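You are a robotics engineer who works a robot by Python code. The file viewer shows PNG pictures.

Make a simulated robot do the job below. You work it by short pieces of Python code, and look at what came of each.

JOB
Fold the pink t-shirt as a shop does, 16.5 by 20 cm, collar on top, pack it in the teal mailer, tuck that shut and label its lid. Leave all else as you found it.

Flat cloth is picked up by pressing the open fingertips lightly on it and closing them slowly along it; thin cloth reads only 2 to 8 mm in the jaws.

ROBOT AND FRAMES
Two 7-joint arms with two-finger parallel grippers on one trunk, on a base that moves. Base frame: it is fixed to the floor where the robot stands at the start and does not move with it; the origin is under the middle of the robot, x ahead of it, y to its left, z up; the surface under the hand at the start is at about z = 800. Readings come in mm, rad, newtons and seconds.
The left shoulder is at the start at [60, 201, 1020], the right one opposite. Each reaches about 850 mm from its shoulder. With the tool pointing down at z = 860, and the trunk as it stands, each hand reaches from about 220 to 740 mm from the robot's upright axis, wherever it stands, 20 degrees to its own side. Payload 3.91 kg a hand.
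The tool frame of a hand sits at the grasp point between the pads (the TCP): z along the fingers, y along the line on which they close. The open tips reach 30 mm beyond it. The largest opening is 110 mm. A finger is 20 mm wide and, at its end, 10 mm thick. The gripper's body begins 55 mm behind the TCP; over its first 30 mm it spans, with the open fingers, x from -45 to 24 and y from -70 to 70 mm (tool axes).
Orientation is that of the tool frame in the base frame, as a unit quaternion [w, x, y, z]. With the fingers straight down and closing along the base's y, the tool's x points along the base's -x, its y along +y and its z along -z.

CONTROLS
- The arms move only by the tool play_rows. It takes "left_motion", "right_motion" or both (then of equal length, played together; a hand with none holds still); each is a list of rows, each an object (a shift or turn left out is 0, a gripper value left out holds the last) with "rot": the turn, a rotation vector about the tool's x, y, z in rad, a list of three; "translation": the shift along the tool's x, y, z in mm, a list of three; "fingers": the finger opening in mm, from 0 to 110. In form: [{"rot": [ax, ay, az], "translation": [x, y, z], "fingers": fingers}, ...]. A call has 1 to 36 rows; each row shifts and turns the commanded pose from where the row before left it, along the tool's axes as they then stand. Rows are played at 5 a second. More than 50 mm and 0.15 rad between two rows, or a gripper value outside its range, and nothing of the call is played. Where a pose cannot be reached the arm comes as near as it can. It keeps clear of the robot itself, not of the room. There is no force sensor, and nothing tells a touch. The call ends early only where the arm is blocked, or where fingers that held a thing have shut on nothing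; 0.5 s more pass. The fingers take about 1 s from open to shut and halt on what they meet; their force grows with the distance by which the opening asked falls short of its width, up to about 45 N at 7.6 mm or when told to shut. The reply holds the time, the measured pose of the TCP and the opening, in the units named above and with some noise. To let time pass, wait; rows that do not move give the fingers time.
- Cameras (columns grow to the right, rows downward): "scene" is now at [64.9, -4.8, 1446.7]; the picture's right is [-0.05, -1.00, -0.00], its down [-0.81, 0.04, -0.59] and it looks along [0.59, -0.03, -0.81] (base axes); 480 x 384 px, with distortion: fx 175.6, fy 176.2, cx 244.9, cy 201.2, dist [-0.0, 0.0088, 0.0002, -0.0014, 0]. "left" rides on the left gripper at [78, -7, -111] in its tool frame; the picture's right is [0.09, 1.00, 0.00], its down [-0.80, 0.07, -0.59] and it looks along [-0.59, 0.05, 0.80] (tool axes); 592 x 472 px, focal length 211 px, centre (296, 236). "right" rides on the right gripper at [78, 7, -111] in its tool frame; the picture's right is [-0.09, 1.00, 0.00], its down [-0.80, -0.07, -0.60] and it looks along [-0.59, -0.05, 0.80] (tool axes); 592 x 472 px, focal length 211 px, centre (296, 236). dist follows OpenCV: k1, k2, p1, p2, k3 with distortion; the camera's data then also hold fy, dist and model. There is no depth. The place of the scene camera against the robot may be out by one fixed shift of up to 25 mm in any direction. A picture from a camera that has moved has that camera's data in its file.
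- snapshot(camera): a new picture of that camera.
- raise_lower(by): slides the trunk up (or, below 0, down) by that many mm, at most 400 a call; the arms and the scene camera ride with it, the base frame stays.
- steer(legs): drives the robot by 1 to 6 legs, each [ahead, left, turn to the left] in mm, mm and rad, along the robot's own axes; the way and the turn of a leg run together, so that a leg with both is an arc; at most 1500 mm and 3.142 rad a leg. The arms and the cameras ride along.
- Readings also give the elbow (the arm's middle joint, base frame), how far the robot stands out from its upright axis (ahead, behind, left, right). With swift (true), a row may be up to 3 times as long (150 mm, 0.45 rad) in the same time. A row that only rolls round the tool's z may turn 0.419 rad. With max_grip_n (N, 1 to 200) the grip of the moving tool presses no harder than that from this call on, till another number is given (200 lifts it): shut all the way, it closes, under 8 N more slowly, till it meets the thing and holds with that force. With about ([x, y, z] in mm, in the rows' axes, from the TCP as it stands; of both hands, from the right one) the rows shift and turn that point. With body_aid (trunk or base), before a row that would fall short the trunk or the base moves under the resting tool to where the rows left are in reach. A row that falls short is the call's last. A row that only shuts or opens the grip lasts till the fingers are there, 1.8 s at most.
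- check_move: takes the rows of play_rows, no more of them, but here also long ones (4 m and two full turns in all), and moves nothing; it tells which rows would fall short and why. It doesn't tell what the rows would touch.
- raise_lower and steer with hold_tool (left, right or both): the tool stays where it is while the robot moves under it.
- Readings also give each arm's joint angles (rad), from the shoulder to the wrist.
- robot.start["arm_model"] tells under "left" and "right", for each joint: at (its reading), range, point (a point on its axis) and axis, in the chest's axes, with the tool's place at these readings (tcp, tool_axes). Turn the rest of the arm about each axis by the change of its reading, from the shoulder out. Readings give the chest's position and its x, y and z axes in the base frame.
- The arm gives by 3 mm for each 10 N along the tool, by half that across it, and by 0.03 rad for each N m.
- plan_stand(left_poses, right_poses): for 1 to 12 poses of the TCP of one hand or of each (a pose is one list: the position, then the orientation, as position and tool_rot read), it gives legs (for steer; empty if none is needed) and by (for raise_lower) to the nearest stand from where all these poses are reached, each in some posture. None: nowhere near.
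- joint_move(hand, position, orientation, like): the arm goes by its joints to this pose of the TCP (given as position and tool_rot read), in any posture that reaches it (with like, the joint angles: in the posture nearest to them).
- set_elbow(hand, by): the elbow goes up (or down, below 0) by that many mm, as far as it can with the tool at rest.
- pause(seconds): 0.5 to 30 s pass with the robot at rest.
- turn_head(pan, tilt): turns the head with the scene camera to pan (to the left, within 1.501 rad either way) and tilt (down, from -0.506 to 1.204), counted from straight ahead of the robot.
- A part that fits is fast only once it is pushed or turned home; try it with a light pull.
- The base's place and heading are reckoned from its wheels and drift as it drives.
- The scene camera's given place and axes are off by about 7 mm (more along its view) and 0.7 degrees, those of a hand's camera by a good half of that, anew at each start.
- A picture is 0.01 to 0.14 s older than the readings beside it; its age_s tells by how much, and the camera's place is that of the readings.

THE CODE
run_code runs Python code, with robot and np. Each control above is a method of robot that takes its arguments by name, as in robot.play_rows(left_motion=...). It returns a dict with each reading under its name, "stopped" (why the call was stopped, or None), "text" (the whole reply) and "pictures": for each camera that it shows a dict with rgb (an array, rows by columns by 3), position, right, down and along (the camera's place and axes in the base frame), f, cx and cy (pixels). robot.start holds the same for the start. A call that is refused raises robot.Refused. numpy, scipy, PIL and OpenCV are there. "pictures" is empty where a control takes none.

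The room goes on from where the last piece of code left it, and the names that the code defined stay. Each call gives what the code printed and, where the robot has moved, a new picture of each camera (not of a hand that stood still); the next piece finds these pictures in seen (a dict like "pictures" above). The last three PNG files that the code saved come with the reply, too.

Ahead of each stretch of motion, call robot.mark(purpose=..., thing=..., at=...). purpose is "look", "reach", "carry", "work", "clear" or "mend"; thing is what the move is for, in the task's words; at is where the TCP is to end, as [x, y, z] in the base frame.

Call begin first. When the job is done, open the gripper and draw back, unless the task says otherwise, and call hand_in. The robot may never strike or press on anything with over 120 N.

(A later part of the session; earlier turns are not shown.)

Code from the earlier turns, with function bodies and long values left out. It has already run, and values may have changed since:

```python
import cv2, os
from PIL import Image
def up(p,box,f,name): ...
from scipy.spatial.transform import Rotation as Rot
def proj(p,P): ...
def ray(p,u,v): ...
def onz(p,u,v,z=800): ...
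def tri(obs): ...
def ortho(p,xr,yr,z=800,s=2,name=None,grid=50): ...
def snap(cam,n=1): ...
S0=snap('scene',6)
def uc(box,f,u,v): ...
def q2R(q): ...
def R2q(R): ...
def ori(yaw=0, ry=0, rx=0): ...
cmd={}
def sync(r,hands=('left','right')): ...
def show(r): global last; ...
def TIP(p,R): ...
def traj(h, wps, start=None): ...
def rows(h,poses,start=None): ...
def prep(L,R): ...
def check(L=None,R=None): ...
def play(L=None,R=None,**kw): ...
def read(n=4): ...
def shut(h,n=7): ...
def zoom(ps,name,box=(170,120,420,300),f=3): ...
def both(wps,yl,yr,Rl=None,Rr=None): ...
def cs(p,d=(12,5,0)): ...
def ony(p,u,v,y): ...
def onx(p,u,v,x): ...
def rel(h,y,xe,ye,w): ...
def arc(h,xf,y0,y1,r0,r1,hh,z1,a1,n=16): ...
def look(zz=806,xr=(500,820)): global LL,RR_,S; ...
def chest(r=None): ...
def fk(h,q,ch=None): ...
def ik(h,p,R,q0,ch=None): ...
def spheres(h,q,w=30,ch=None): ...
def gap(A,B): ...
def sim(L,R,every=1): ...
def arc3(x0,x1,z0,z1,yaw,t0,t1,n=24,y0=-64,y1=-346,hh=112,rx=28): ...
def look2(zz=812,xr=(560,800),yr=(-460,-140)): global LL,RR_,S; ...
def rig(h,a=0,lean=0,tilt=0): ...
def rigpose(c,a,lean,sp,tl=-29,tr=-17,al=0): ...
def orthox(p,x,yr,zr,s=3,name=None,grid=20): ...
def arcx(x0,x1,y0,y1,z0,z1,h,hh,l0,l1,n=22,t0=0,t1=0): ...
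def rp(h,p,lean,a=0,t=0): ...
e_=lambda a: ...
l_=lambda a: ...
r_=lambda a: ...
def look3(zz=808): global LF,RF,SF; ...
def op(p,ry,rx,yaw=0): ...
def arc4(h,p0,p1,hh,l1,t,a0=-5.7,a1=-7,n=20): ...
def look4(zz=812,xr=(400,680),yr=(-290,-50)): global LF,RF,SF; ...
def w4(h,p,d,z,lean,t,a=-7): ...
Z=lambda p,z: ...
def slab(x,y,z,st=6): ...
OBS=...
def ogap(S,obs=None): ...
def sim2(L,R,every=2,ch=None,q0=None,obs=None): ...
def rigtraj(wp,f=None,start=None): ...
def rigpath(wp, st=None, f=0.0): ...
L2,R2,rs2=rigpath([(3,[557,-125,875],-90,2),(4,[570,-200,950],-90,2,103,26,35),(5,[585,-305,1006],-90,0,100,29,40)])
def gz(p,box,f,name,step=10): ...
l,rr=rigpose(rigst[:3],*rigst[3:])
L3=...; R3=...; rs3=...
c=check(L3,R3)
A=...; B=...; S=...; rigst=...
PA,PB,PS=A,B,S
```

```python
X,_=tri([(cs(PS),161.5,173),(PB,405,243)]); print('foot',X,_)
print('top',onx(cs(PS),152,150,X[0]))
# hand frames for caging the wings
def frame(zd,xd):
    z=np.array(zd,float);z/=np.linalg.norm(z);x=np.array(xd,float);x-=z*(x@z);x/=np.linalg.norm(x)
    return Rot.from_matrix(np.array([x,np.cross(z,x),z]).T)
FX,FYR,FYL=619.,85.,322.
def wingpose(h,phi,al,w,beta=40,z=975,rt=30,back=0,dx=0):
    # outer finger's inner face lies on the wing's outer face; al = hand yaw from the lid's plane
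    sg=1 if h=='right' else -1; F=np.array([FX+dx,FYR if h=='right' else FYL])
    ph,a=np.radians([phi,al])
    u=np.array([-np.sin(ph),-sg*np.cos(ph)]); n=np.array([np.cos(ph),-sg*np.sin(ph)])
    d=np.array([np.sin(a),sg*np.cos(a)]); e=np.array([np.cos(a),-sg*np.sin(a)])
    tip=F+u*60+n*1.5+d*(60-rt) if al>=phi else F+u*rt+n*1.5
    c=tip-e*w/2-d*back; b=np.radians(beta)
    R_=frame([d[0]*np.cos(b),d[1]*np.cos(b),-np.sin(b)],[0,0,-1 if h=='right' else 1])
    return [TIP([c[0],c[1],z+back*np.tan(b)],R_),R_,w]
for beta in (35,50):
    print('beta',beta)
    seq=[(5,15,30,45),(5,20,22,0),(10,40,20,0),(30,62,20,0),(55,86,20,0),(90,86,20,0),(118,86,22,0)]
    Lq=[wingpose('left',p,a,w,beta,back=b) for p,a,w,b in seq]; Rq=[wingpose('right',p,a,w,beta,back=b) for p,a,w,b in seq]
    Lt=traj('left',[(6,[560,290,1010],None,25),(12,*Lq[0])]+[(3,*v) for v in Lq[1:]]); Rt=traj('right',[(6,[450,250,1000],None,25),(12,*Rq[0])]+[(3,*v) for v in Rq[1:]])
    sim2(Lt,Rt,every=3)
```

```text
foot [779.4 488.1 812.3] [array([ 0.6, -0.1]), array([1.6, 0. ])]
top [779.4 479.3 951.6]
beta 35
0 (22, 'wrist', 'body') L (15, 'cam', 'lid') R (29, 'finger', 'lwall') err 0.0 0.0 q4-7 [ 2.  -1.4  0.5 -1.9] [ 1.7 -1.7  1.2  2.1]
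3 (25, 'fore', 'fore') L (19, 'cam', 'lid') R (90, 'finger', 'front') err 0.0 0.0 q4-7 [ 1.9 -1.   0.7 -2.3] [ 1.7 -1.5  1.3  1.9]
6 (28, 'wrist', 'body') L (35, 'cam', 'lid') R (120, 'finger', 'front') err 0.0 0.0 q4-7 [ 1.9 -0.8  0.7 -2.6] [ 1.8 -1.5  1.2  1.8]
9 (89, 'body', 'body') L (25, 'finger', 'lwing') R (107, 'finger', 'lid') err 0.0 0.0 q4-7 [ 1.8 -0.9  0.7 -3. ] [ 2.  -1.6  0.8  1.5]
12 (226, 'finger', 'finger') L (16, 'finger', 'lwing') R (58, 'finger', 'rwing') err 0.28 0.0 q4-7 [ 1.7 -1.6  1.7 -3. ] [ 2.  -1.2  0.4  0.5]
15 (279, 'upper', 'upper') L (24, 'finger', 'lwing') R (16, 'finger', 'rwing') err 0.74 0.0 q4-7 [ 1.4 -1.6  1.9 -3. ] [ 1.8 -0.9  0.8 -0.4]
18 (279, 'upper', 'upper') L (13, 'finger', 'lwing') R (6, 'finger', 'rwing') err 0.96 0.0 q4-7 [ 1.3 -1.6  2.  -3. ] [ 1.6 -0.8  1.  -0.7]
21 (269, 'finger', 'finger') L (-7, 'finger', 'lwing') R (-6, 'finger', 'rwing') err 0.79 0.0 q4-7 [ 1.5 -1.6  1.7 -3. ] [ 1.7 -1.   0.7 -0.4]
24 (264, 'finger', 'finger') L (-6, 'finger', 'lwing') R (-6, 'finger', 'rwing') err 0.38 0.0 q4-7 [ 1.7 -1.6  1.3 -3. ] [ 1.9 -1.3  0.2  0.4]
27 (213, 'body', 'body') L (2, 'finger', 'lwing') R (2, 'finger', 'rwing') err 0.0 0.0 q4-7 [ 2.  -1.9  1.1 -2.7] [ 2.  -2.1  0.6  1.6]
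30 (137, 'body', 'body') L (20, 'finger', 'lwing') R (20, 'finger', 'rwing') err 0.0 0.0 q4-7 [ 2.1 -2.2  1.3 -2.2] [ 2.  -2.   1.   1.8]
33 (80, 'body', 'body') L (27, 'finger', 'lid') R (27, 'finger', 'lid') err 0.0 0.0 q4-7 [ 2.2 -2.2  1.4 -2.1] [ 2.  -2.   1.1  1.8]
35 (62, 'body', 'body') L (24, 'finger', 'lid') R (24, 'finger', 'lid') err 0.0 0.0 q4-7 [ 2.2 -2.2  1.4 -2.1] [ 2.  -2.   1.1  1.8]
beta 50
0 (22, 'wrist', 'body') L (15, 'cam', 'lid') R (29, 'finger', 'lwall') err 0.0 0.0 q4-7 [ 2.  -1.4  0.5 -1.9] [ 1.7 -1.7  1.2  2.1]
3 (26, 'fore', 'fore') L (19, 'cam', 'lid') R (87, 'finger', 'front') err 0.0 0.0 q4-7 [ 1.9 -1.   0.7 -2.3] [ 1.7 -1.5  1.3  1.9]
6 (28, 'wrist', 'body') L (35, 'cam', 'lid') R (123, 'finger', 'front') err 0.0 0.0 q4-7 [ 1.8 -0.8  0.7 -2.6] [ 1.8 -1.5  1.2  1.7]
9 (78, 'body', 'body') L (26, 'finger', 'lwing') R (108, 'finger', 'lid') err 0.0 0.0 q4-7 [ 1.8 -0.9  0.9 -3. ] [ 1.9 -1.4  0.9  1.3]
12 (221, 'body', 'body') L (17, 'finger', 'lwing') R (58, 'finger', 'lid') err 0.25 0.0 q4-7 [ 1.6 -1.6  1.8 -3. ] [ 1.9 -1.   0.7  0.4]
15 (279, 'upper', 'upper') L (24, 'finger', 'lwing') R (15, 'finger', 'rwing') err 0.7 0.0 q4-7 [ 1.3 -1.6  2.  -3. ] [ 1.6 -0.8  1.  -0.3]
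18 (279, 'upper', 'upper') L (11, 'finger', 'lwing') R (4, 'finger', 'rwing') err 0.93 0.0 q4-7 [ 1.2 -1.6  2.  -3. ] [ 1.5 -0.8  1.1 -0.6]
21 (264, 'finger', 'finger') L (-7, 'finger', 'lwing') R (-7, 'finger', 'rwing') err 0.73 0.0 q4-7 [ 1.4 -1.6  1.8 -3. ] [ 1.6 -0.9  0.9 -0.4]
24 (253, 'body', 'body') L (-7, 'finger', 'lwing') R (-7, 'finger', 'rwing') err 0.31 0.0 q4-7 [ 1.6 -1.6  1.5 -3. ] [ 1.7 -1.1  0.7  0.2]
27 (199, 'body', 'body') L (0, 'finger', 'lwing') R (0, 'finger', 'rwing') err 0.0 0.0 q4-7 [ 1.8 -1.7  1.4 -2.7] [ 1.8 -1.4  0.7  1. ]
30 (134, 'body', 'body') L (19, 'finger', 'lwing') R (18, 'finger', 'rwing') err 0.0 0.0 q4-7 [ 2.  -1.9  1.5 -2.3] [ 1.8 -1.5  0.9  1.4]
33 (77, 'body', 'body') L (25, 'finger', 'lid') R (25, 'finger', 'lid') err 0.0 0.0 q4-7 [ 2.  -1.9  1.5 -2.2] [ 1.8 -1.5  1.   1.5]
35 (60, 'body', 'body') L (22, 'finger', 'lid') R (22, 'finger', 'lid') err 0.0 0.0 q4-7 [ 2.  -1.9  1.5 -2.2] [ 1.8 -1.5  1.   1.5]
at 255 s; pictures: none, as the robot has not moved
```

```python
def wingpose(h,phi,al,w,beta=40,z=975,rt=30,back=0,dx=0):
    sg=1 if h=='right' else -1; F=np.array([FX+dx,FYR if h=='right' else FYL])
    ph,a=np.radians([phi,al])
    u=np.array([-np.sin(ph),-sg*np.cos(ph)]); n=np.array([np.cos(ph),-sg*np.sin(ph)])
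    d=np.array([np.sin(a),sg*np.cos(a)]); e=np.array([np.cos(a),-sg*np.sin(a)])
    tip=F+u*60+n*1.5+d*(60-rt) if al>=phi else F+u*rt+n*1.5
    c=tip-e*w/2-d*back; b=np.radians(beta)
    R_=frame([d[0]*np.cos(b),d[1]*np.cos(b),-np.sin(b)],[0,0,-1])
    return [TIP([c[0],c[1],z+back*np.tan(b)],R_),R_,w]
La,Ra,s1=rigpath([(2,[532,283,828],-90,0)])
Lb,Rb,s2=rigpath([(2,[532,283,828],-90,0)],s1,f=20.)
Lc,Rc,s3=rigpath([(2,[532,291,830],-90,0),(2,[531,292,862],-90,0),(2,[528,292,915],-90,0)],s2,f=20.)
RL=frame([0.35,-0.15,-1],[0.5,1,0]); RR=frame([0.36,0.12,-1],[-1,-0.25,0])
Ld=traj('left',[(3,TIP([568,305,985],Lc[-1][1]),Lc[-1][1],24),(8,TIP([570,365,1030],RL),RL,30)],start=Lc[-1])
Rd=traj('right',[(3,TIP([478,265,965],Rc[-1][1]),Rc[-1][1],24),(8,TIP([535,130,1010],RR),RR,30)],start=Rc[-1])
L4=La+Lb+Lc+Ld; R4=Ra+Rb+Rc+Rd
c=check(L4,R4); q=sim2(L4,R4,every=2)
seq=[(5,15,30,45),(5,20,22,0),(10,40,20,0),(30,62,20,0),(55,86,20,0),(90,86,20,0),(118,86,22,0)]
Lq=[wingpose('left',p,a,w,45,back=b) for p,a,w,b in seq]; Rq=[wingpose('right',p,a,w,45,back=b) for p,a,w,b in seq]
Lt=traj('left',[(10,*Lq[0])]+[(3,*v) for v in Lq[1:]],start=L4[-1]); Rt=traj('right',[(10,*Rq[0])]+[(3,*v) for v in Rq[1:]],start=R4[-1])
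print('---'); sim2(Lt,Rt,every=3,q0=q)
```

```text
left 21 rows; max step 29.5 0.146
right 21 rows; max step 29.5 0.052
every row is in reach
0 (18, 'wrist', 'body') L (13, 'cam', 'lid') R (14, 'finger', 'front') err 0.0 0.0 q4-7 [ 2.  -1.6  0.5 -1.8] [ 1.7 -1.7  1.2  2.1]
2 (18, 'wrist', 'body') L (13, 'cam', 'lid') R (13, 'finger', 'lwall') err 0.0 0.0 q4-7 [ 2.  -1.6  0.5 -1.8] [ 1.6 -1.7  1.2  2.1]
4 (18, 'wrist', 'body') L (8, 'finger', 'lwall') R (8, 'finger', 'lwall') err 0.0 0.0 q4-7 [ 2.  -1.6  0.5 -1.8] [ 1.6 -1.7  1.2  2.1]
6 (18, 'wrist', 'body') L (4, 'finger', 'lwall') R (4, 'finger', 'lwall') err 0.0 0.0 q4-7 [ 2.  -1.5  0.5 -1.9] [ 1.6 -1.7  1.2  2.1]
8 (18, 'wrist', 'body') L (15, 'cam', 'lid') R (20, 'finger', 'lwall') err 0.0 0.0 q4-7 [ 2.  -1.3  0.6 -2.1] [ 1.6 -1.6  1.2  2. ]
10 (16, 'fore', 'fore') L (21, 'cam', 'lid') R (68, 'finger', 'lwall') err 0.0 0.0 q4-7 [ 1.9 -1.1  0.7 -2.3] [ 1.6 -1.5  1.3  1.9]
12 (20, 'wrist', 'body') L (36, 'cam', 'lid') R (103, 'finger', 'lwall') err 0.0 0.0 q4-7 [ 1.9 -0.9  0.7 -2.4] [ 1.6 -1.5  1.3  1.8]
14 (23, 'wrist', 'body') L (41, 'finger', 'lid') R (125, 'finger', 'front') err 0.0 0.0 q4-7 [ 1.8 -0.7  0.8 -2.3] [ 1.7 -1.4  1.3  1.7]
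16 (37, 'body', 'body') L (37, 'finger', 'lid') R (118, 'finger', 'lid') err 0.0 0.0 q4-7 [ 1.7 -0.6  0.9 -2.2] [ 1.7 -1.3  1.2  1.5]
18 (72, 'body', 'body') L (31, 'finger', 'lwing') R (97, 'finger', 'lid') err 0.0 0.0 q4-7 [ 1.6 -0.5  1.  -2. ] [ 1.7 -1.2  1.2  1.2]
20 (134, 'body', 'body') L (24, 'finger', 'lwing') R (63, 'body', 'lid') err 0.0 0.0 q4-7 [ 1.6 -0.4  1.  -1.9] [ 1.6 -1.1  1.2  1. ]
---
0 (188, 'body', 'body') L (22, 'finger', 'lwing') R (61, 'body', 'lid') err 0.0 0.0 q4-7 [ 1.5 -0.3  1.1 -1.9] [ 1.7 -1.   1.1  0.8]
3 (279, 'upper', 'upper') L (18, 'finger', 'lwing') R (35, 'finger', 'rwing') err 0.0 0.0 q4-7 [ 1.4 -0.1  1.2 -1.9] [ 1.7 -0.9  1.   0.3]
6 (279, 'upper', 'upper') L (16, 'finger', 'lwing') R (24, 'finger', 'rwing') err 0.0 0.0 q4-7 [ 1.3  0.   1.3 -1.8] [ 1.7 -0.9  1.  -0.2]
9 (279, 'upper', 'upper') L (14, 'finger', 'lwing') R (15, 'finger', 'rwing') err 0.0 0.0 q4-7 [ 1.2  0.2  1.4 -1.6] [ 1.5 -0.8  1.1 -0.7]
12 (275, 'finger', 'finger') L (-7, 'finger', 'lwing') R (-7, 'finger', 'rwing') err 0.0 0.0 q4-7 [ 1.3  0.2  1.1 -1.6] [ 1.6 -0.9  0.9 -0.5]
15 (267, 'finger', 'finger') L (-8, 'finger', 'lwing') R (-7, 'finger', 'rwing') err 0.0 0.0 q4-7 [ 1.6  0.3  0.8 -1.4] [ 1.7 -1.1  0.7  0. ]
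18 (219, 'body', 'body') L (-5, 'finger', 'lwing') R (-5, 'finger', 'rwing') err 0.0 0.0 q4-7 [ 1.8  0.3  0.4 -1.1] [ 1.9 -1.5  0.5  0.9]
21 (152, 'body', 'body') L (14, 'finger', 'lwing') R (14, 'finger', 'rwing') err 0.0 0.0 q4-7 [ 2.  -0.1  0.1 -0.2] [ 1.9 -1.7  0.9  1.5]
24 (88, 'body', 'body') L (26, 'finger', 'lwing') R (26, 'finger', 'rwing') err 0.0 0.0 q4-7 [ 2.1 -0.1  0.1 -0. ] [ 1.9 -1.7  1.   1.6]
27 (57, 'body', 'body') L (23, 'finger', 'lid') R (23, 'finger', 'lid') err 0.0 0.0 q4-7 [ 2.  -0.1  0.1 -0. ] [ 1.9 -1.7  1.   1.6]
at 255 s; pictures: scene
```

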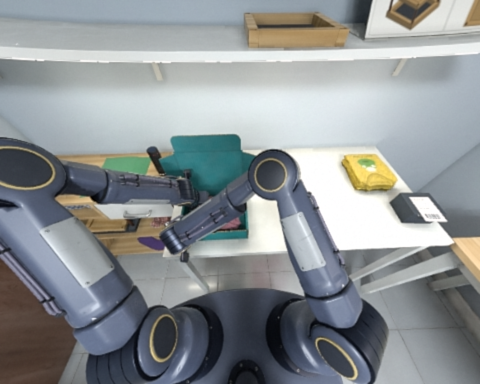

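```python
La,Ra,s1=rigpath([(2,[532,282,828],-90,0)])
Lb,Rb,s2=rigpath([(2,[532,282,828],-90,0)],s1,f=20.)
Lc,Rc,s3=rigpath([(2,[532,289,830],-90,0),(3,[531,290,880],-90,0)],s2,f=20.)
Ld=traj('left',[(4,TIP([570,305,975],Lc[-1][1]),Lc[-1][1],24),(9,TIP([565,365,1030],RL),RL,30)],start=Lc[-1])
Rd=traj('right',[(4,TIP([474,262,945],Rc[-1][1]),Rc[-1][1],24),(9,TIP([525,150,1000],RR),RR,30)],start=Rc[-1])
L4=La+Lb+Lc+Ld; R4=Ra+Rb+Rc+Rd
c=check(L4,R4); q=sim2(L4,R4,every=2)
if 'every row is in reach' in c['text']:
    robot.mark(purpose='clear',thing='pink t-shirt',at=[float(v) for v in L4[-1][0]])
    r=play(L4,R4)
    S=snap('scene',8); A=snap('left',4); B=snap('right',4)
    ortho(cs(S),(400,650),(60,350),s=4,name='a.png',z=820,grid=20)
    ortho(A,(400,650),(60,350),s=4,name='b.png',z=820,grid=20)
    ortho(B,(400,650),(60,350),s=4,name='c.png',z=820,grid=20)
```

```text
left 22 rows; max step 29.6 0.129
right 22 rows; max step 24.2 0.047
every row is in reach
0 (18, 'wrist', 'body') L (13, 'cam', 'lid') R (14, 'finger', 'front') err 0.0 0.0 q4-7 [ 2.  -1.6  0.5 -1.8] [ 1.7 -1.7  1.2  2.1]
2 (18, 'wrist', 'body') L (13, 'cam', 'lid') R (14, 'finger', 'front') err 0.0 0.0 q4-7 [ 2.  -1.6  0.5 -1.8] [ 1.6 -1.7  1.2  2.1]
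4 (18, 'wrist', 'body') L (10, 'finger', 'lwall') R (10, 'finger', 'lwall') err 0.0 0.0 q4-7 [ 2.  -1.6  0.5 -1.8] [ 1.6 -1.7  1.2  2.1]
6 (18, 'wrist', 'body') L (7, 'finger', 'lwall') R (7, 'finger', 'lwall') err 0.0 0.0 q4-7 [ 2.  -1.5  0.5 -1.8] [ 1.6 -1.7  1.2  2.1]
8 (18, 'wrist', 'body') L (14, 'cam', 'lid') R (16, 'finger', 'lwall') err 0.0 0.0 q4-7 [ 2.  -1.3  0.6 -2. ] [ 1.6 -1.6  1.2  2. ]
10 (26, 'wrist', 'body') L (21, 'cam', 'lid') R (54, 'finger', 'lwall') err 0.0 0.0 q4-7 [ 1.9 -1.1  0.7 -2.3] [ 1.6 -1.6  1.3  1.9]
12 (31, 'wrist', 'body') L (29, 'cam', 'lid') R (85, 'finger', 'lwall') err 0.0 0.0 q4-7 [ 1.9 -0.9  0.7 -2.4] [ 1.7 -1.5  1.3  1.9]
14 (32, 'body', 'body') L (36, 'cam', 'lid') R (106, 'finger', 'front') err 0.0 0.0 q4-7 [ 1.8 -0.8  0.8 -2.3] [ 1.7 -1.4  1.3  1.7]
16 (40, 'body', 'body') L (36, 'finger', 'lid') R (124, 'finger', 'front') err 0.0 0.0 q4-7 [ 1.7 -0.7  0.9 -2.2] [ 1.7 -1.3  1.2  1.6]
18 (59, 'body', 'body') L (33, 'finger', 'lid') R (113, 'finger', 'lid') err 0.0 0.0 q4-7 [ 1.7 -0.5  1.  -2.1] [ 1.7 -1.2  1.2  1.4]
20 (95, 'body', 'body') L (30, 'finger', 'lwing') R (89, 'body', 'lid') err 0.0 0.0 q4-7 [ 1.6 -0.4  1.  -2. ] [ 1.6 -1.1  1.2  1.2]
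21 (120, 'body', 'body') L (29, 'finger', 'lwing') R (73, 'body', 'lid') err 0.0 0.0 q4-7 [ 1.6 -0.4  1.  -1.9] [ 1.6 -1.1  1.2  1.1]
t 261.2 stopped None base [47.7, 98.3, 0.002] chest z 1019.5
  left [ 554.4  370.2 1057.5] err [-0.8  1.  -0.5] [ 0. -0.  0.] w 29.9 elb [184.0, 446.0, 1315.0] q [0.426, 0.251, 0.489, 1.602, -0.375, 1.011, -1.915]
  right [ 514.6  147.3 1028.9] err [-0.3  0.7  0.9] [-0. -0. -0.] w 29.1 elb [339.0, -168.0, 1259.0] q [-0.082, 0.745, 0.935, 1.616, -1.086, 1.229, 1.054]
   ["left joints allow a turn about the tool's z of: [1.222, -5.061]", "right joints allow a turn about the tool's z of: [2.094, -4.189]"]
at 261 s; pictures: scene, right, left, a.png, b.png, c.png
```

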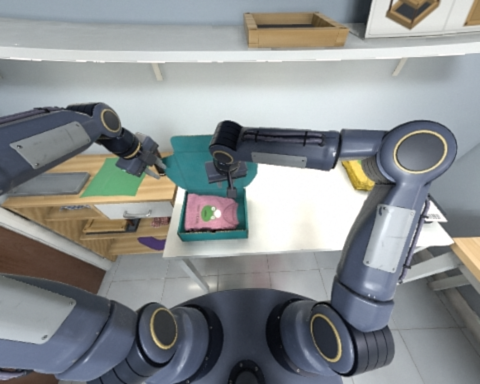

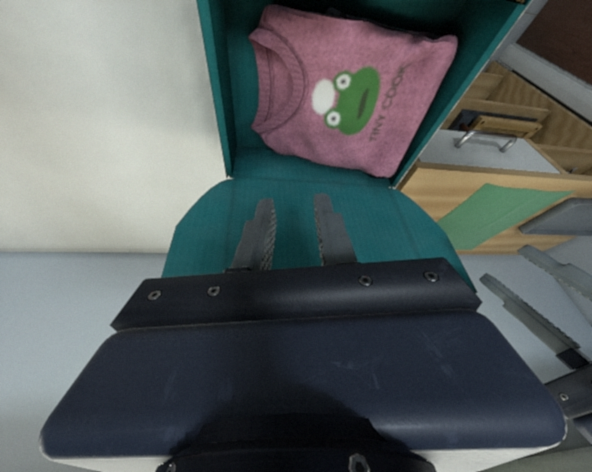

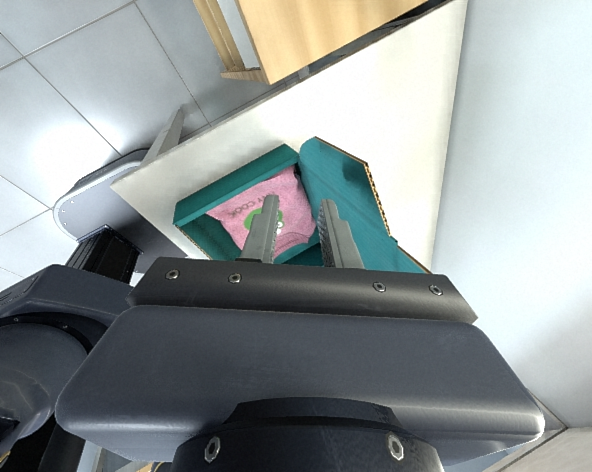

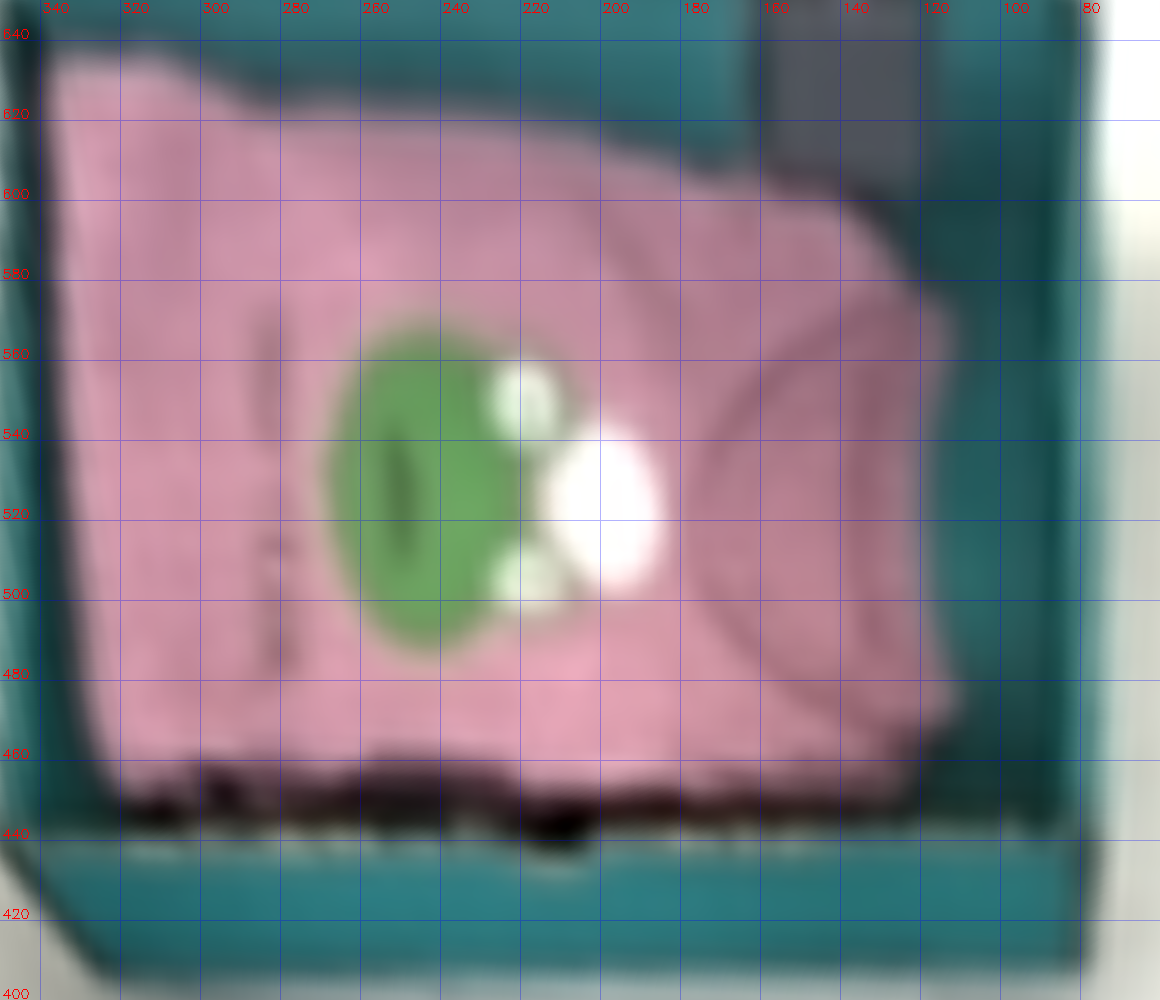

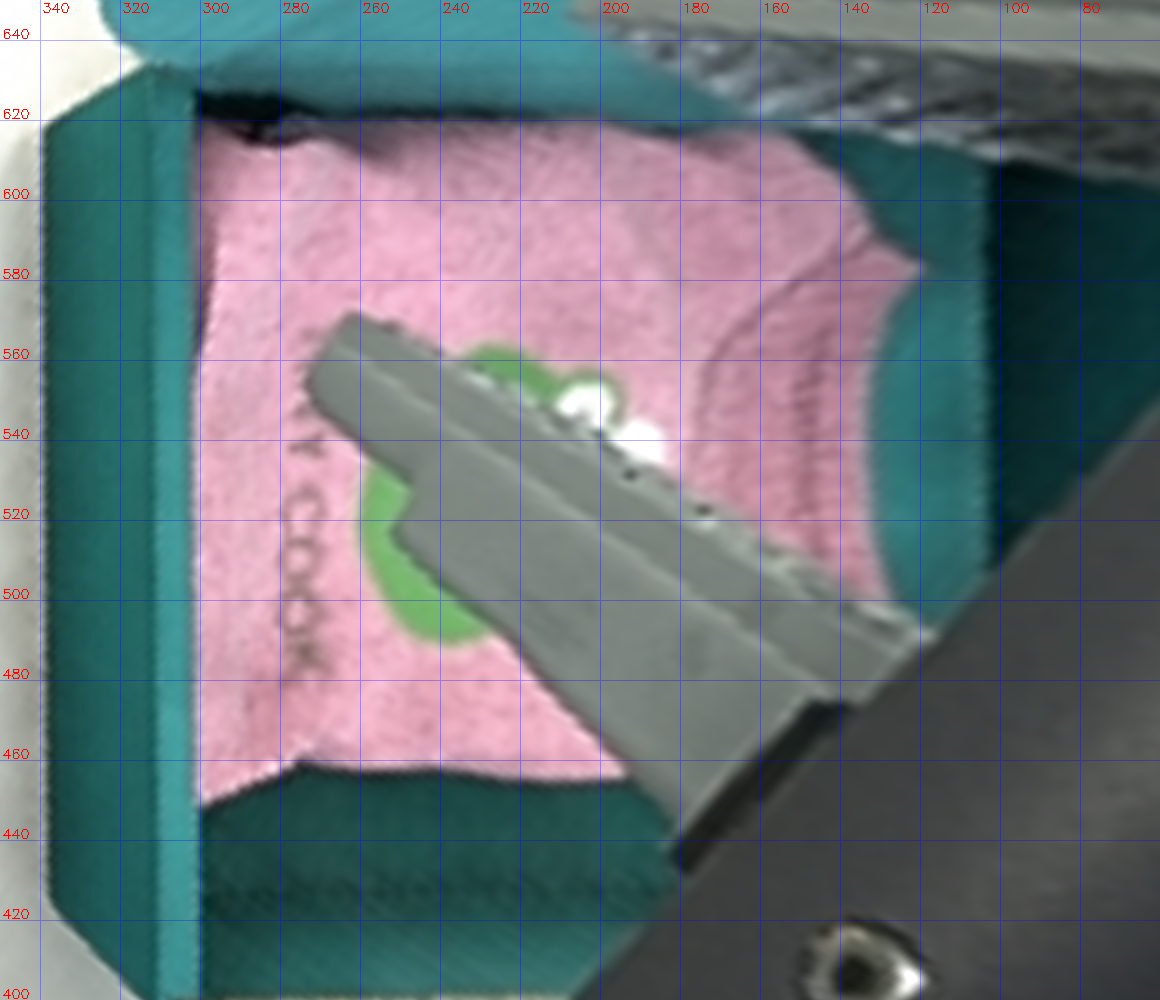

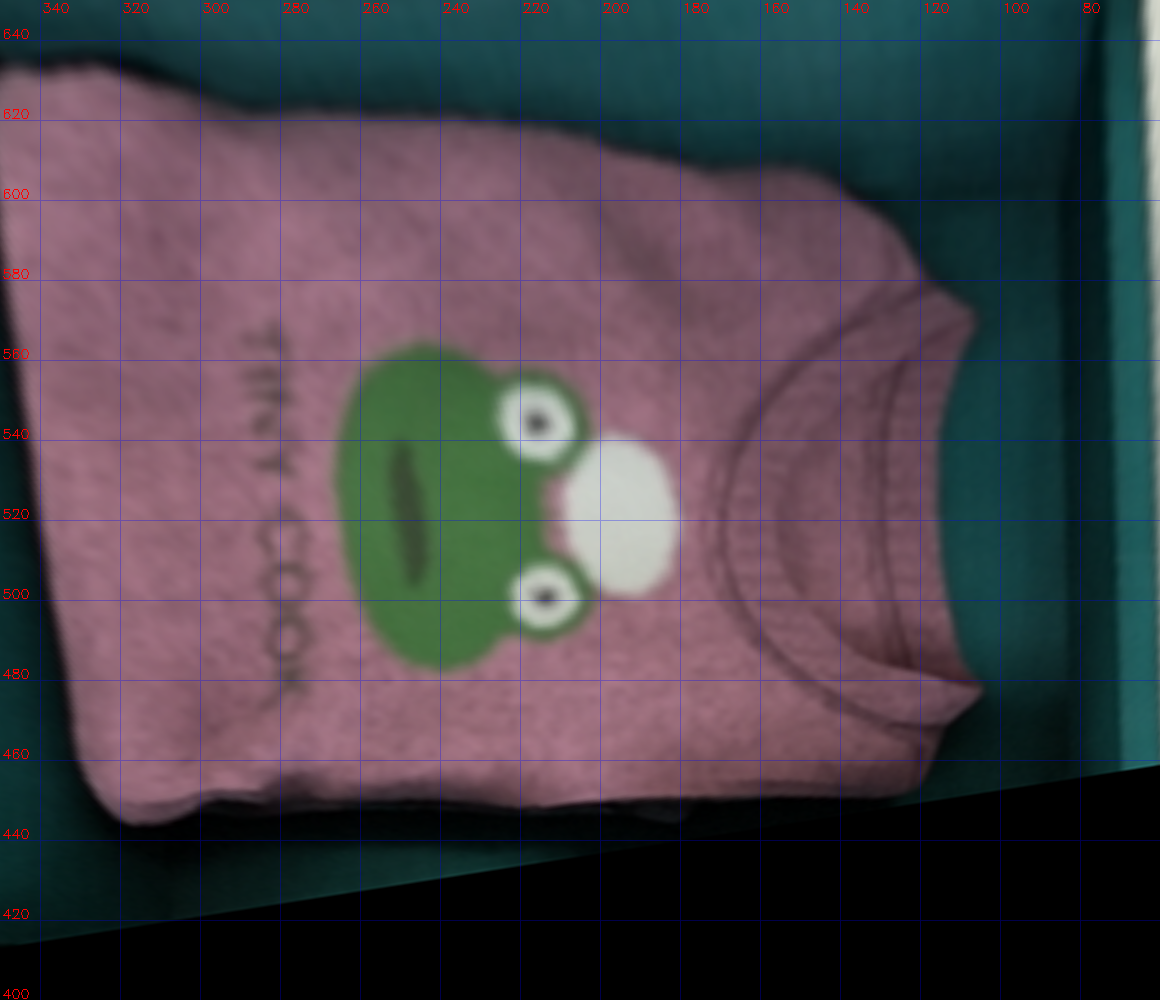

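```python
QA,QB,QS=A,B,S
gz(QA,(165,125,385,280),6,'a.png',20); gz(QB,(200,0,500,200),4.5 if False else 4,'b.png',20); gz(QS,(170,180,255,245),14,'c.png',10)
print(QA['position'],QB['position'])
```

```text
[ 547.8  458.9 1161.1] [ 403.3  123.6 1105.9]
at 261 s; pictures: a.png, b.png, c.png
```

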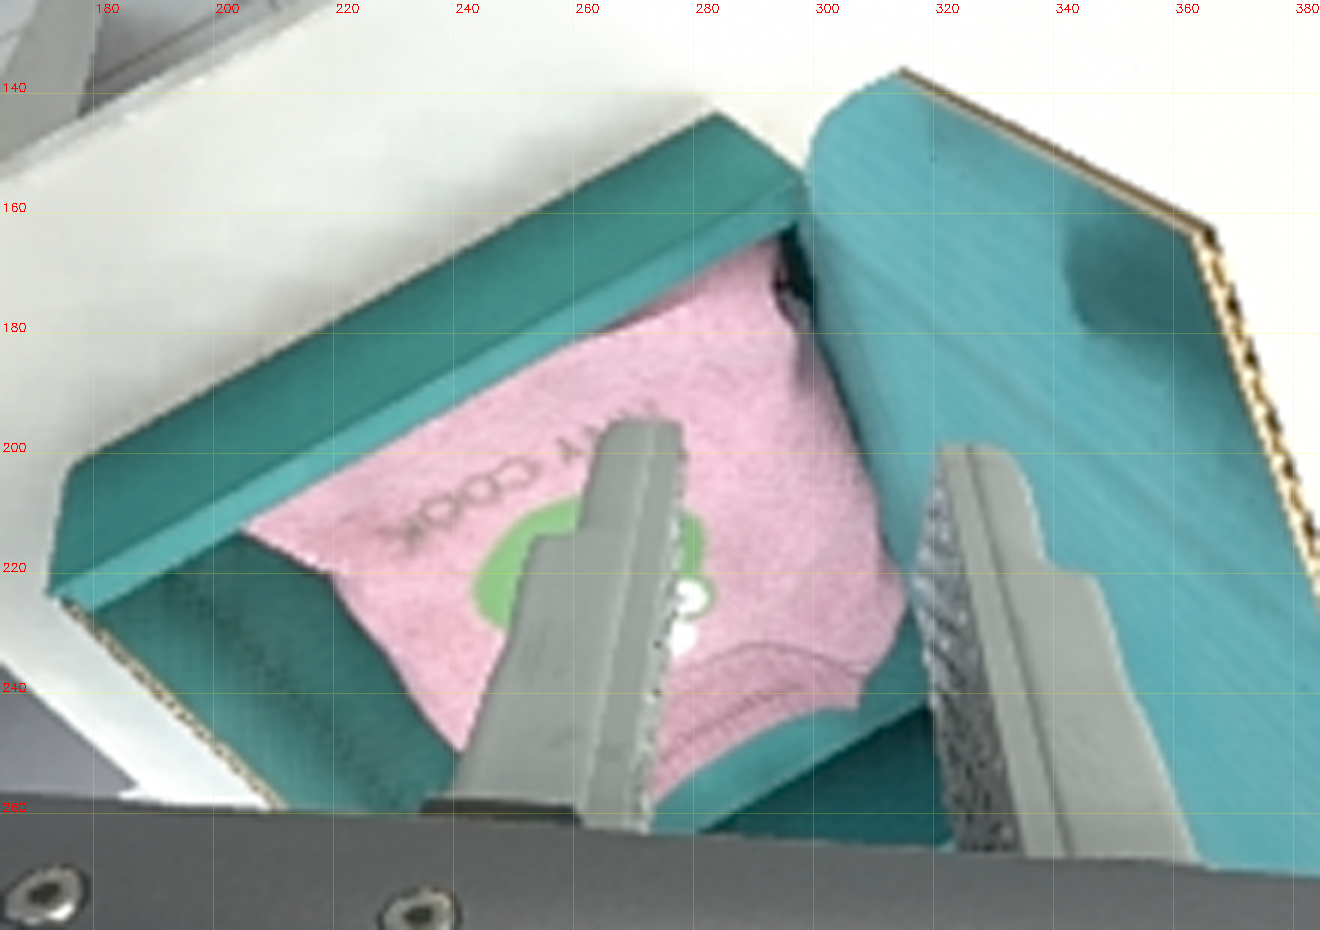

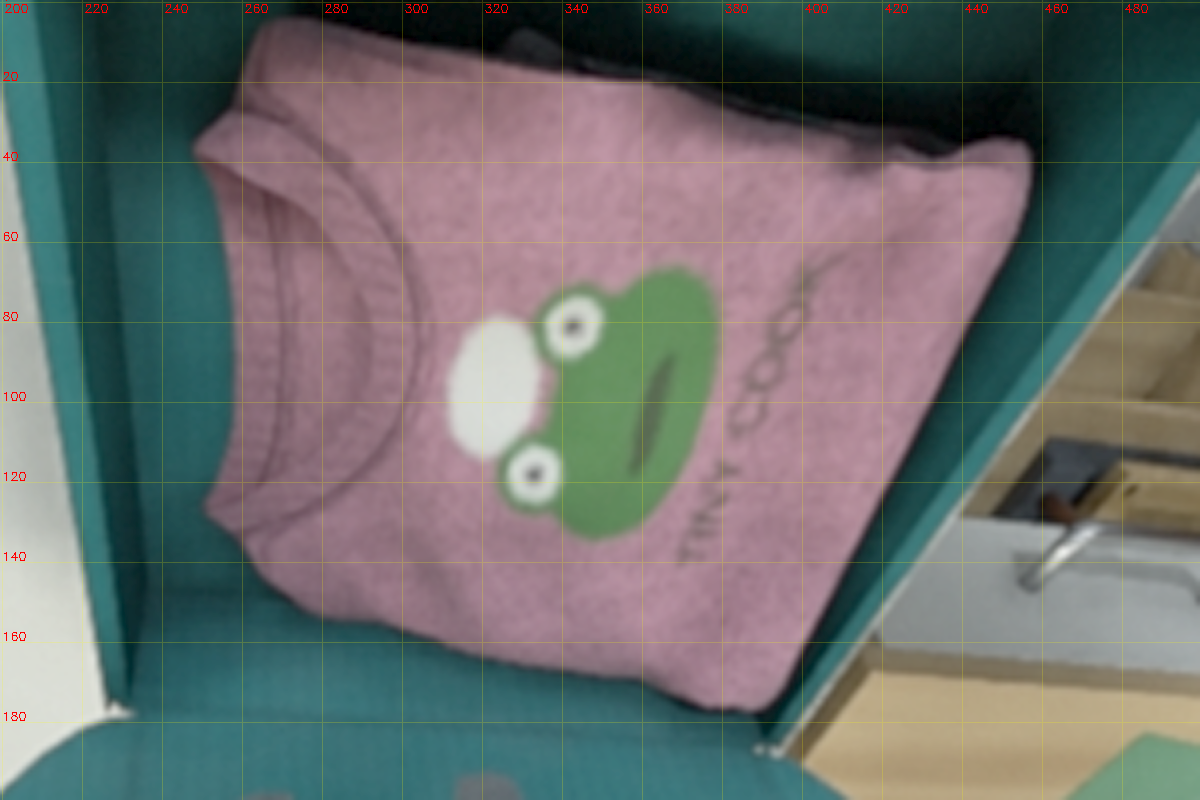

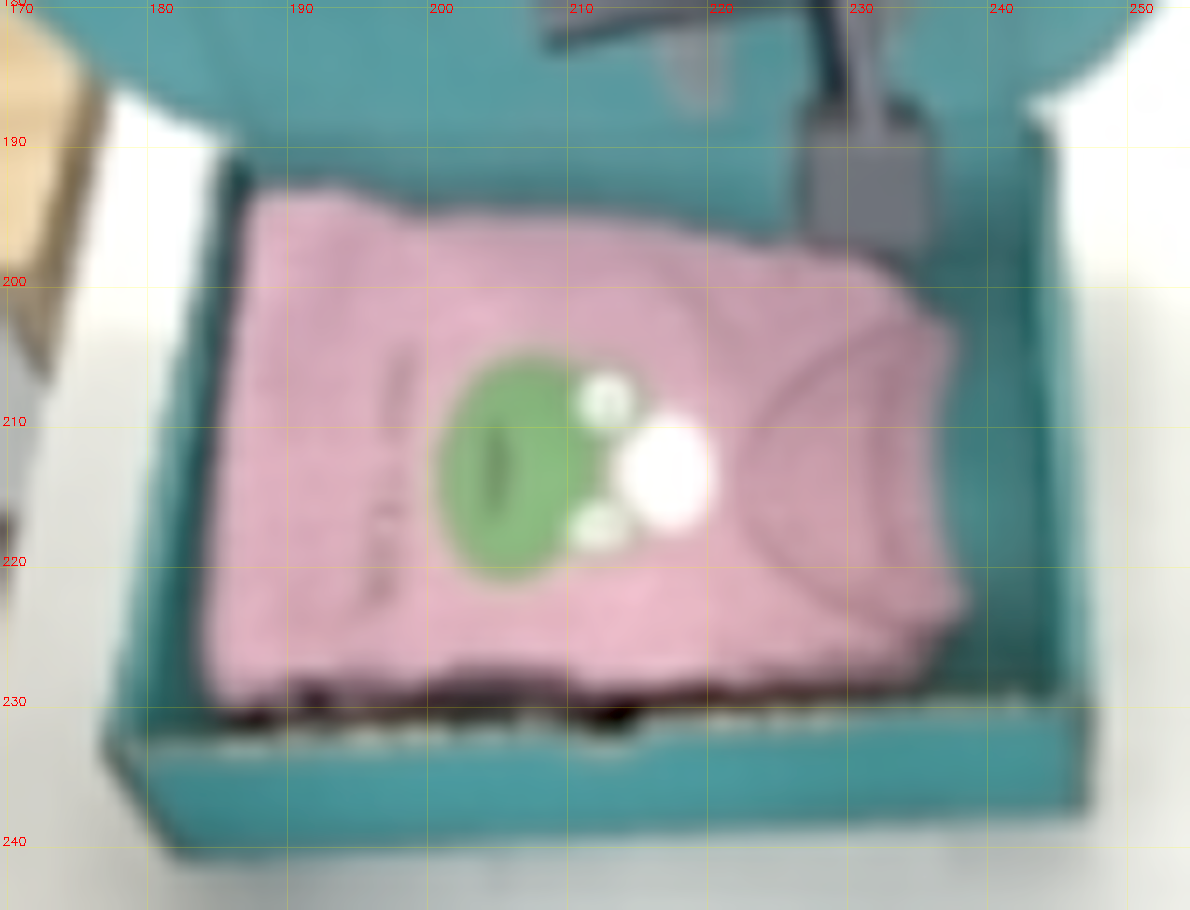

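```python
Sx=cs(QS)
for nm,obs in [('far collar tip',[(QA,307.5,242.5),(QB,250.5,126)]),
 ('O (2nd) centre',[(QA,238,210),(QB,398,80)]),
 ('C centre',[(QA,251,204),(QB,386,101)]),
 ('K end',[(QA,229,213),(QB,406,65)]),
 ('frog near edge',[(QA,246,227),(QB,368,66)]),
 ('far eye',[(QA,278,224),(QB,333,118)]),
 ('far shoulder',[(QA,315.5,222),(QB,278,153)]),
 ('spine far',[(QB,392,175),(Sx,187.5,193.5)]),
 ('spine near',[(QB,456,37),(Sx,184.5,229.5)]),
 ('near eye',[(QB,342.5,81),(Sx,212.3,217)]),
 ('near collar tip',[(QB,248,36),(Sx,238.5,222.5)]),
 ('hinge L',[(QA,297,161),(QB,392,186)]),
 ]: print(nm,*tri(obs))
print('near edge, low half',onz(QB,330,7,812),onz(QB,400,29,812),'top half',onz(QB,275,3.5,825),onz(QB,360,20,835))
print('near edge left cam',onz(QA,219,220,830),onz(QA,241,249,830))
print('spine edge on y=322 plane',ony(QB,398,168,321),ony(QB,420,121,321),ony(QB,440,80,321),ony(QB,457,42,321))
print('scene spine',[onz(Sx,u,v,845) for u,v in[(187,195),(185,210),(183.8,225)]])
```

```text
far collar tip [583.4 103.6 801.8] [array([-1.3, -0.2]), array([-0.9,  2. ])]
O (2nd) centre [493.4 277.5 821.4] [array([-2.4,  0.3]), array([-2.8,  3.5])]
C centre [517.9 275.6 820.7] [array([-2.6,  0.2]), array([-2.7,  3.5])]
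K end [478.  279.4 819.8] [array([-1.8,  0.3]), array([-2.4,  2.9])]
frog near edge [486.7 236.5 818.2] [array([-2.2,  0.3]), array([-2.6,  3.9])]
far eye [543.6 212.5 827. ] [array([-1.6, -0. ]), array([-1.4,  2.3])]
far shoulder [620.7 147.9 803.2] [array([-0.7, -0.1]), array([-0.4,  0.9])]
spine far [598.9 322.5 860. ] [array([-0.2,  1.7]), array([0.1, 0.6])]
spine near [446.3 317.9 827.6] [array([1.3, 3.9]), array([0.7, 0.7])]
near eye [500.1 214.4 825.9] [array([1.9, 2. ]), array([0.6, 0.4])]
near collar tip [475.9 107.7 820.2] [array([ 3.1, -0.6]), array([ 0.7, -0.2])]
hinge L [613.4 326.5 868.4] [array([-2. , -0.2]), array([-1.3,  1.6])]
near edge, low half [445.8 182.2 812. ] [449.7 259.7 812. ] top half [449.6 129.4 825. ] [446.2 207.8 835. ]
near edge left cam [462.  281.1 830. ] [459.4 203.5 830. ]
spine edge on y=322 plane [580.6 321.  862.3] [520.3 321.  844.8] [478.6 321.  834.2] [447.7 321.  823.8]
scene spine [array([606.1, 329.9, 845. ]), array([528.6, 326.6, 845. ]), array([459.7, 320.6, 845. ])]
at 261 s; pictures: none, as the robot has not moved
```

```python
RP=frame([0.0,-0.12,-1],[0,1,0])
print(np.degrees((cmd['left'][1].inv()*RP).magnitude()))
L5=traj('left',[(5,TIP([540,318,935],RP),RP,84),(4,TIP([535,300,850],RP),RP,84),(3,TIP([535,298,817],RP),RP,84),(4,TIP([535,280,816],RP),RP,84)])
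L5+=traj('left',[(3,TIP([535,281,860],RP),RP,84),(4,TIP([545,335,935],RP),RP,60)],start=L5[-1])
c=check(L5,None); sim2(L5,None,every=2)
```

```text
33.41149661597894
left 23 rows; max step 29.0 0.117
every row is in reach
0 (109, 'body', 'body') L (27, 'body', 'lid') R (73, 'body', 'lid') err 0.0 0.0 q4-7 [ 1.6 -0.4  1.  -1.8] [ 1.6 -1.1  1.2  1.1]
2 (94, 'body', 'body') L (16, 'body', 'lid') R (73, 'body', 'lid') err 0.0 0.0 q4-7 [ 1.6 -0.5  1.1 -1.5] [ 1.6 -1.1  1.2  1.1]
4 (85, 'wrist', 'body') L (8, 'body', 'lid') R (73, 'body', 'lid') err 0.0 0.0 q4-7 [ 1.6 -0.4  1.2 -1.3] [ 1.6 -1.1  1.2  1.1]
6 (78, 'wrist', 'body') L (11, 'body', 'lid') R (73, 'body', 'lid') err 0.0 0.0 q4-7 [ 1.6 -0.5  1.  -1.2] [ 1.6 -1.1  1.2  1.1]
8 (73, 'fore', 'body') L (11, 'finger', 'lwall') R (73, 'body', 'lid') err 0.0 0.0 q4-7 [ 1.7 -0.5  0.9 -1.2] [ 1.6 -1.1  1.2  1.1]
10 (79, 'fore', 'body') L (9, 'finger', 'lwall') R (73, 'body', 'lid') err 0.0 0.0 q4-7 [ 1.7 -0.6  0.9 -1.2] [ 1.6 -1.1  1.2  1.1]
12 (79, 'fore', 'body') L (10, 'finger', 'lwall') R (73, 'body', 'lid') err 0.0 0.0 q4-7 [ 1.7 -0.6  0.8 -1.2] [ 1.6 -1.1  1.2  1.1]
14 (71, 'fore', 'body') L (13, 'body', 'lid') R (73, 'body', 'lid') err 0.0 0.0 q4-7 [ 1.7 -0.6  0.8 -1.2] [ 1.6 -1.1  1.2  1.1]
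16 (60, 'fore', 'body') L (13, 'body', 'lid') R (73, 'body', 'lid') err 0.0 0.0 q4-7 [ 1.7 -0.6  0.9 -1.1] [ 1.6 -1.1  1.2  1.1]
18 (54, 'fore', 'body') L (13, 'body', 'lid') R (73, 'body', 'lid') err 0.0 0.0 q4-7 [ 1.7 -0.5  0.9 -1.2] [ 1.6 -1.1  1.2  1.1]
20 (70, 'wrist', 'body') L (10, 'body', 'lid') R (73, 'body', 'lid') err 0.0 0.0 q4-7 [ 1.6 -0.5  1.  -1.2] [ 1.6 -1.1  1.2  1.1]
22 (103, 'wrist', 'body') L (3, 'body', 'lid') R (73, 'body', 'lid') err 0.0 0.0 q4-7 [ 1.5 -0.4  1.2 -1.3] [ 1.6 -1.1  1.2  1.1]
at 261 s; pictures: scene
```

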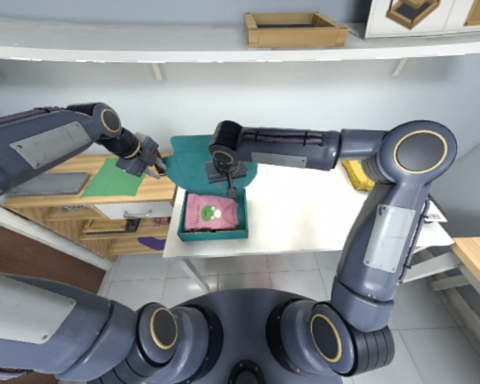

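```python
L5=traj('left',[(5,TIP([530,318,935],RP),RP,96),(4,TIP([530,300,850],RP),RP,96),(3,TIP([530,298,817],RP),RP,96)])
L6=traj('left',[(4,TIP([530,280,816],RP),RP,96)],start=L5[-1])
L7=traj('left',[(3,TIP([530,281,862],RP),RP,96),(4,TIP([530,335,940],RP),RP,60)],start=L6[-1])
robot.mark(purpose='work',thing='pink t-shirt',at=[float(v) for v in L6[-1][0]])
r=play(L5+L6,None)
B=snap('right',3); A=snap('left',3); gz(B,(200,0,500,200),4,'a.png',20)
if not r['stopped']:
    robot.mark(purpose='clear',thing='pink t-shirt',at=[float(v) for v in L7[-1][0]])
    r=play(L7,None)
S=snap('scene',8); A=snap('left',4); B=snap('right',4)
gz(B,(200,0,500,200),4,'b.png',20)
ortho(A,(400,650),(60,350),s=4,name='c.png',z=825,grid=20)
```

```text
t 264.8 stopped None base [47.7, 98.3, 0.002] chest z 1020.0
  left [529.6 284.5 846.2] err [-0.4  0.9  0.4] [-0.  0.  0.] w 96.4 elb [320.0, 433.0, 1248.0] q [0.206, 0.698, 0.302, 1.737, -0.595, 0.829, -1.117]
  right [ 514.5  147.1 1028.1] err [-0.4  0.5  0.1] [-0. -0. -0.] w 29.1 elb [339.0, -168.0, 1260.0] q [-0.082, 0.745, 0.934, 1.618, -1.087, 1.227, 1.061]
   ["left joints allow a turn about the tool's z of: [2.269, -5.236]"]
t 269.8 stopped None base [47.7, 98.3, 0.002] chest z 1019.9
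  left [529.7 339.2 969.6] err [-0.3  0.6 -0.2] [ 0. -0.  0.] w 60.4 elb [250.0, 446.0, 1291.0] q [0.293, 0.456, 0.386, 1.609, -0.435, 1.155, -1.33]
  right [ 514.5  147.  1028.2] err [-0.4  0.4  0.2] [-0. -0. -0.] w 29.1 elb [339.0, -168.0, 1260.0] q [-0.082, 0.745, 0.934, 1.618, -1.087, 1.227, 1.061]
   ["left joints allow a turn about the tool's z of: [2.094, -5.411]"]
at 270 s; pictures: scene, left, a.png, b.png, c.png
```

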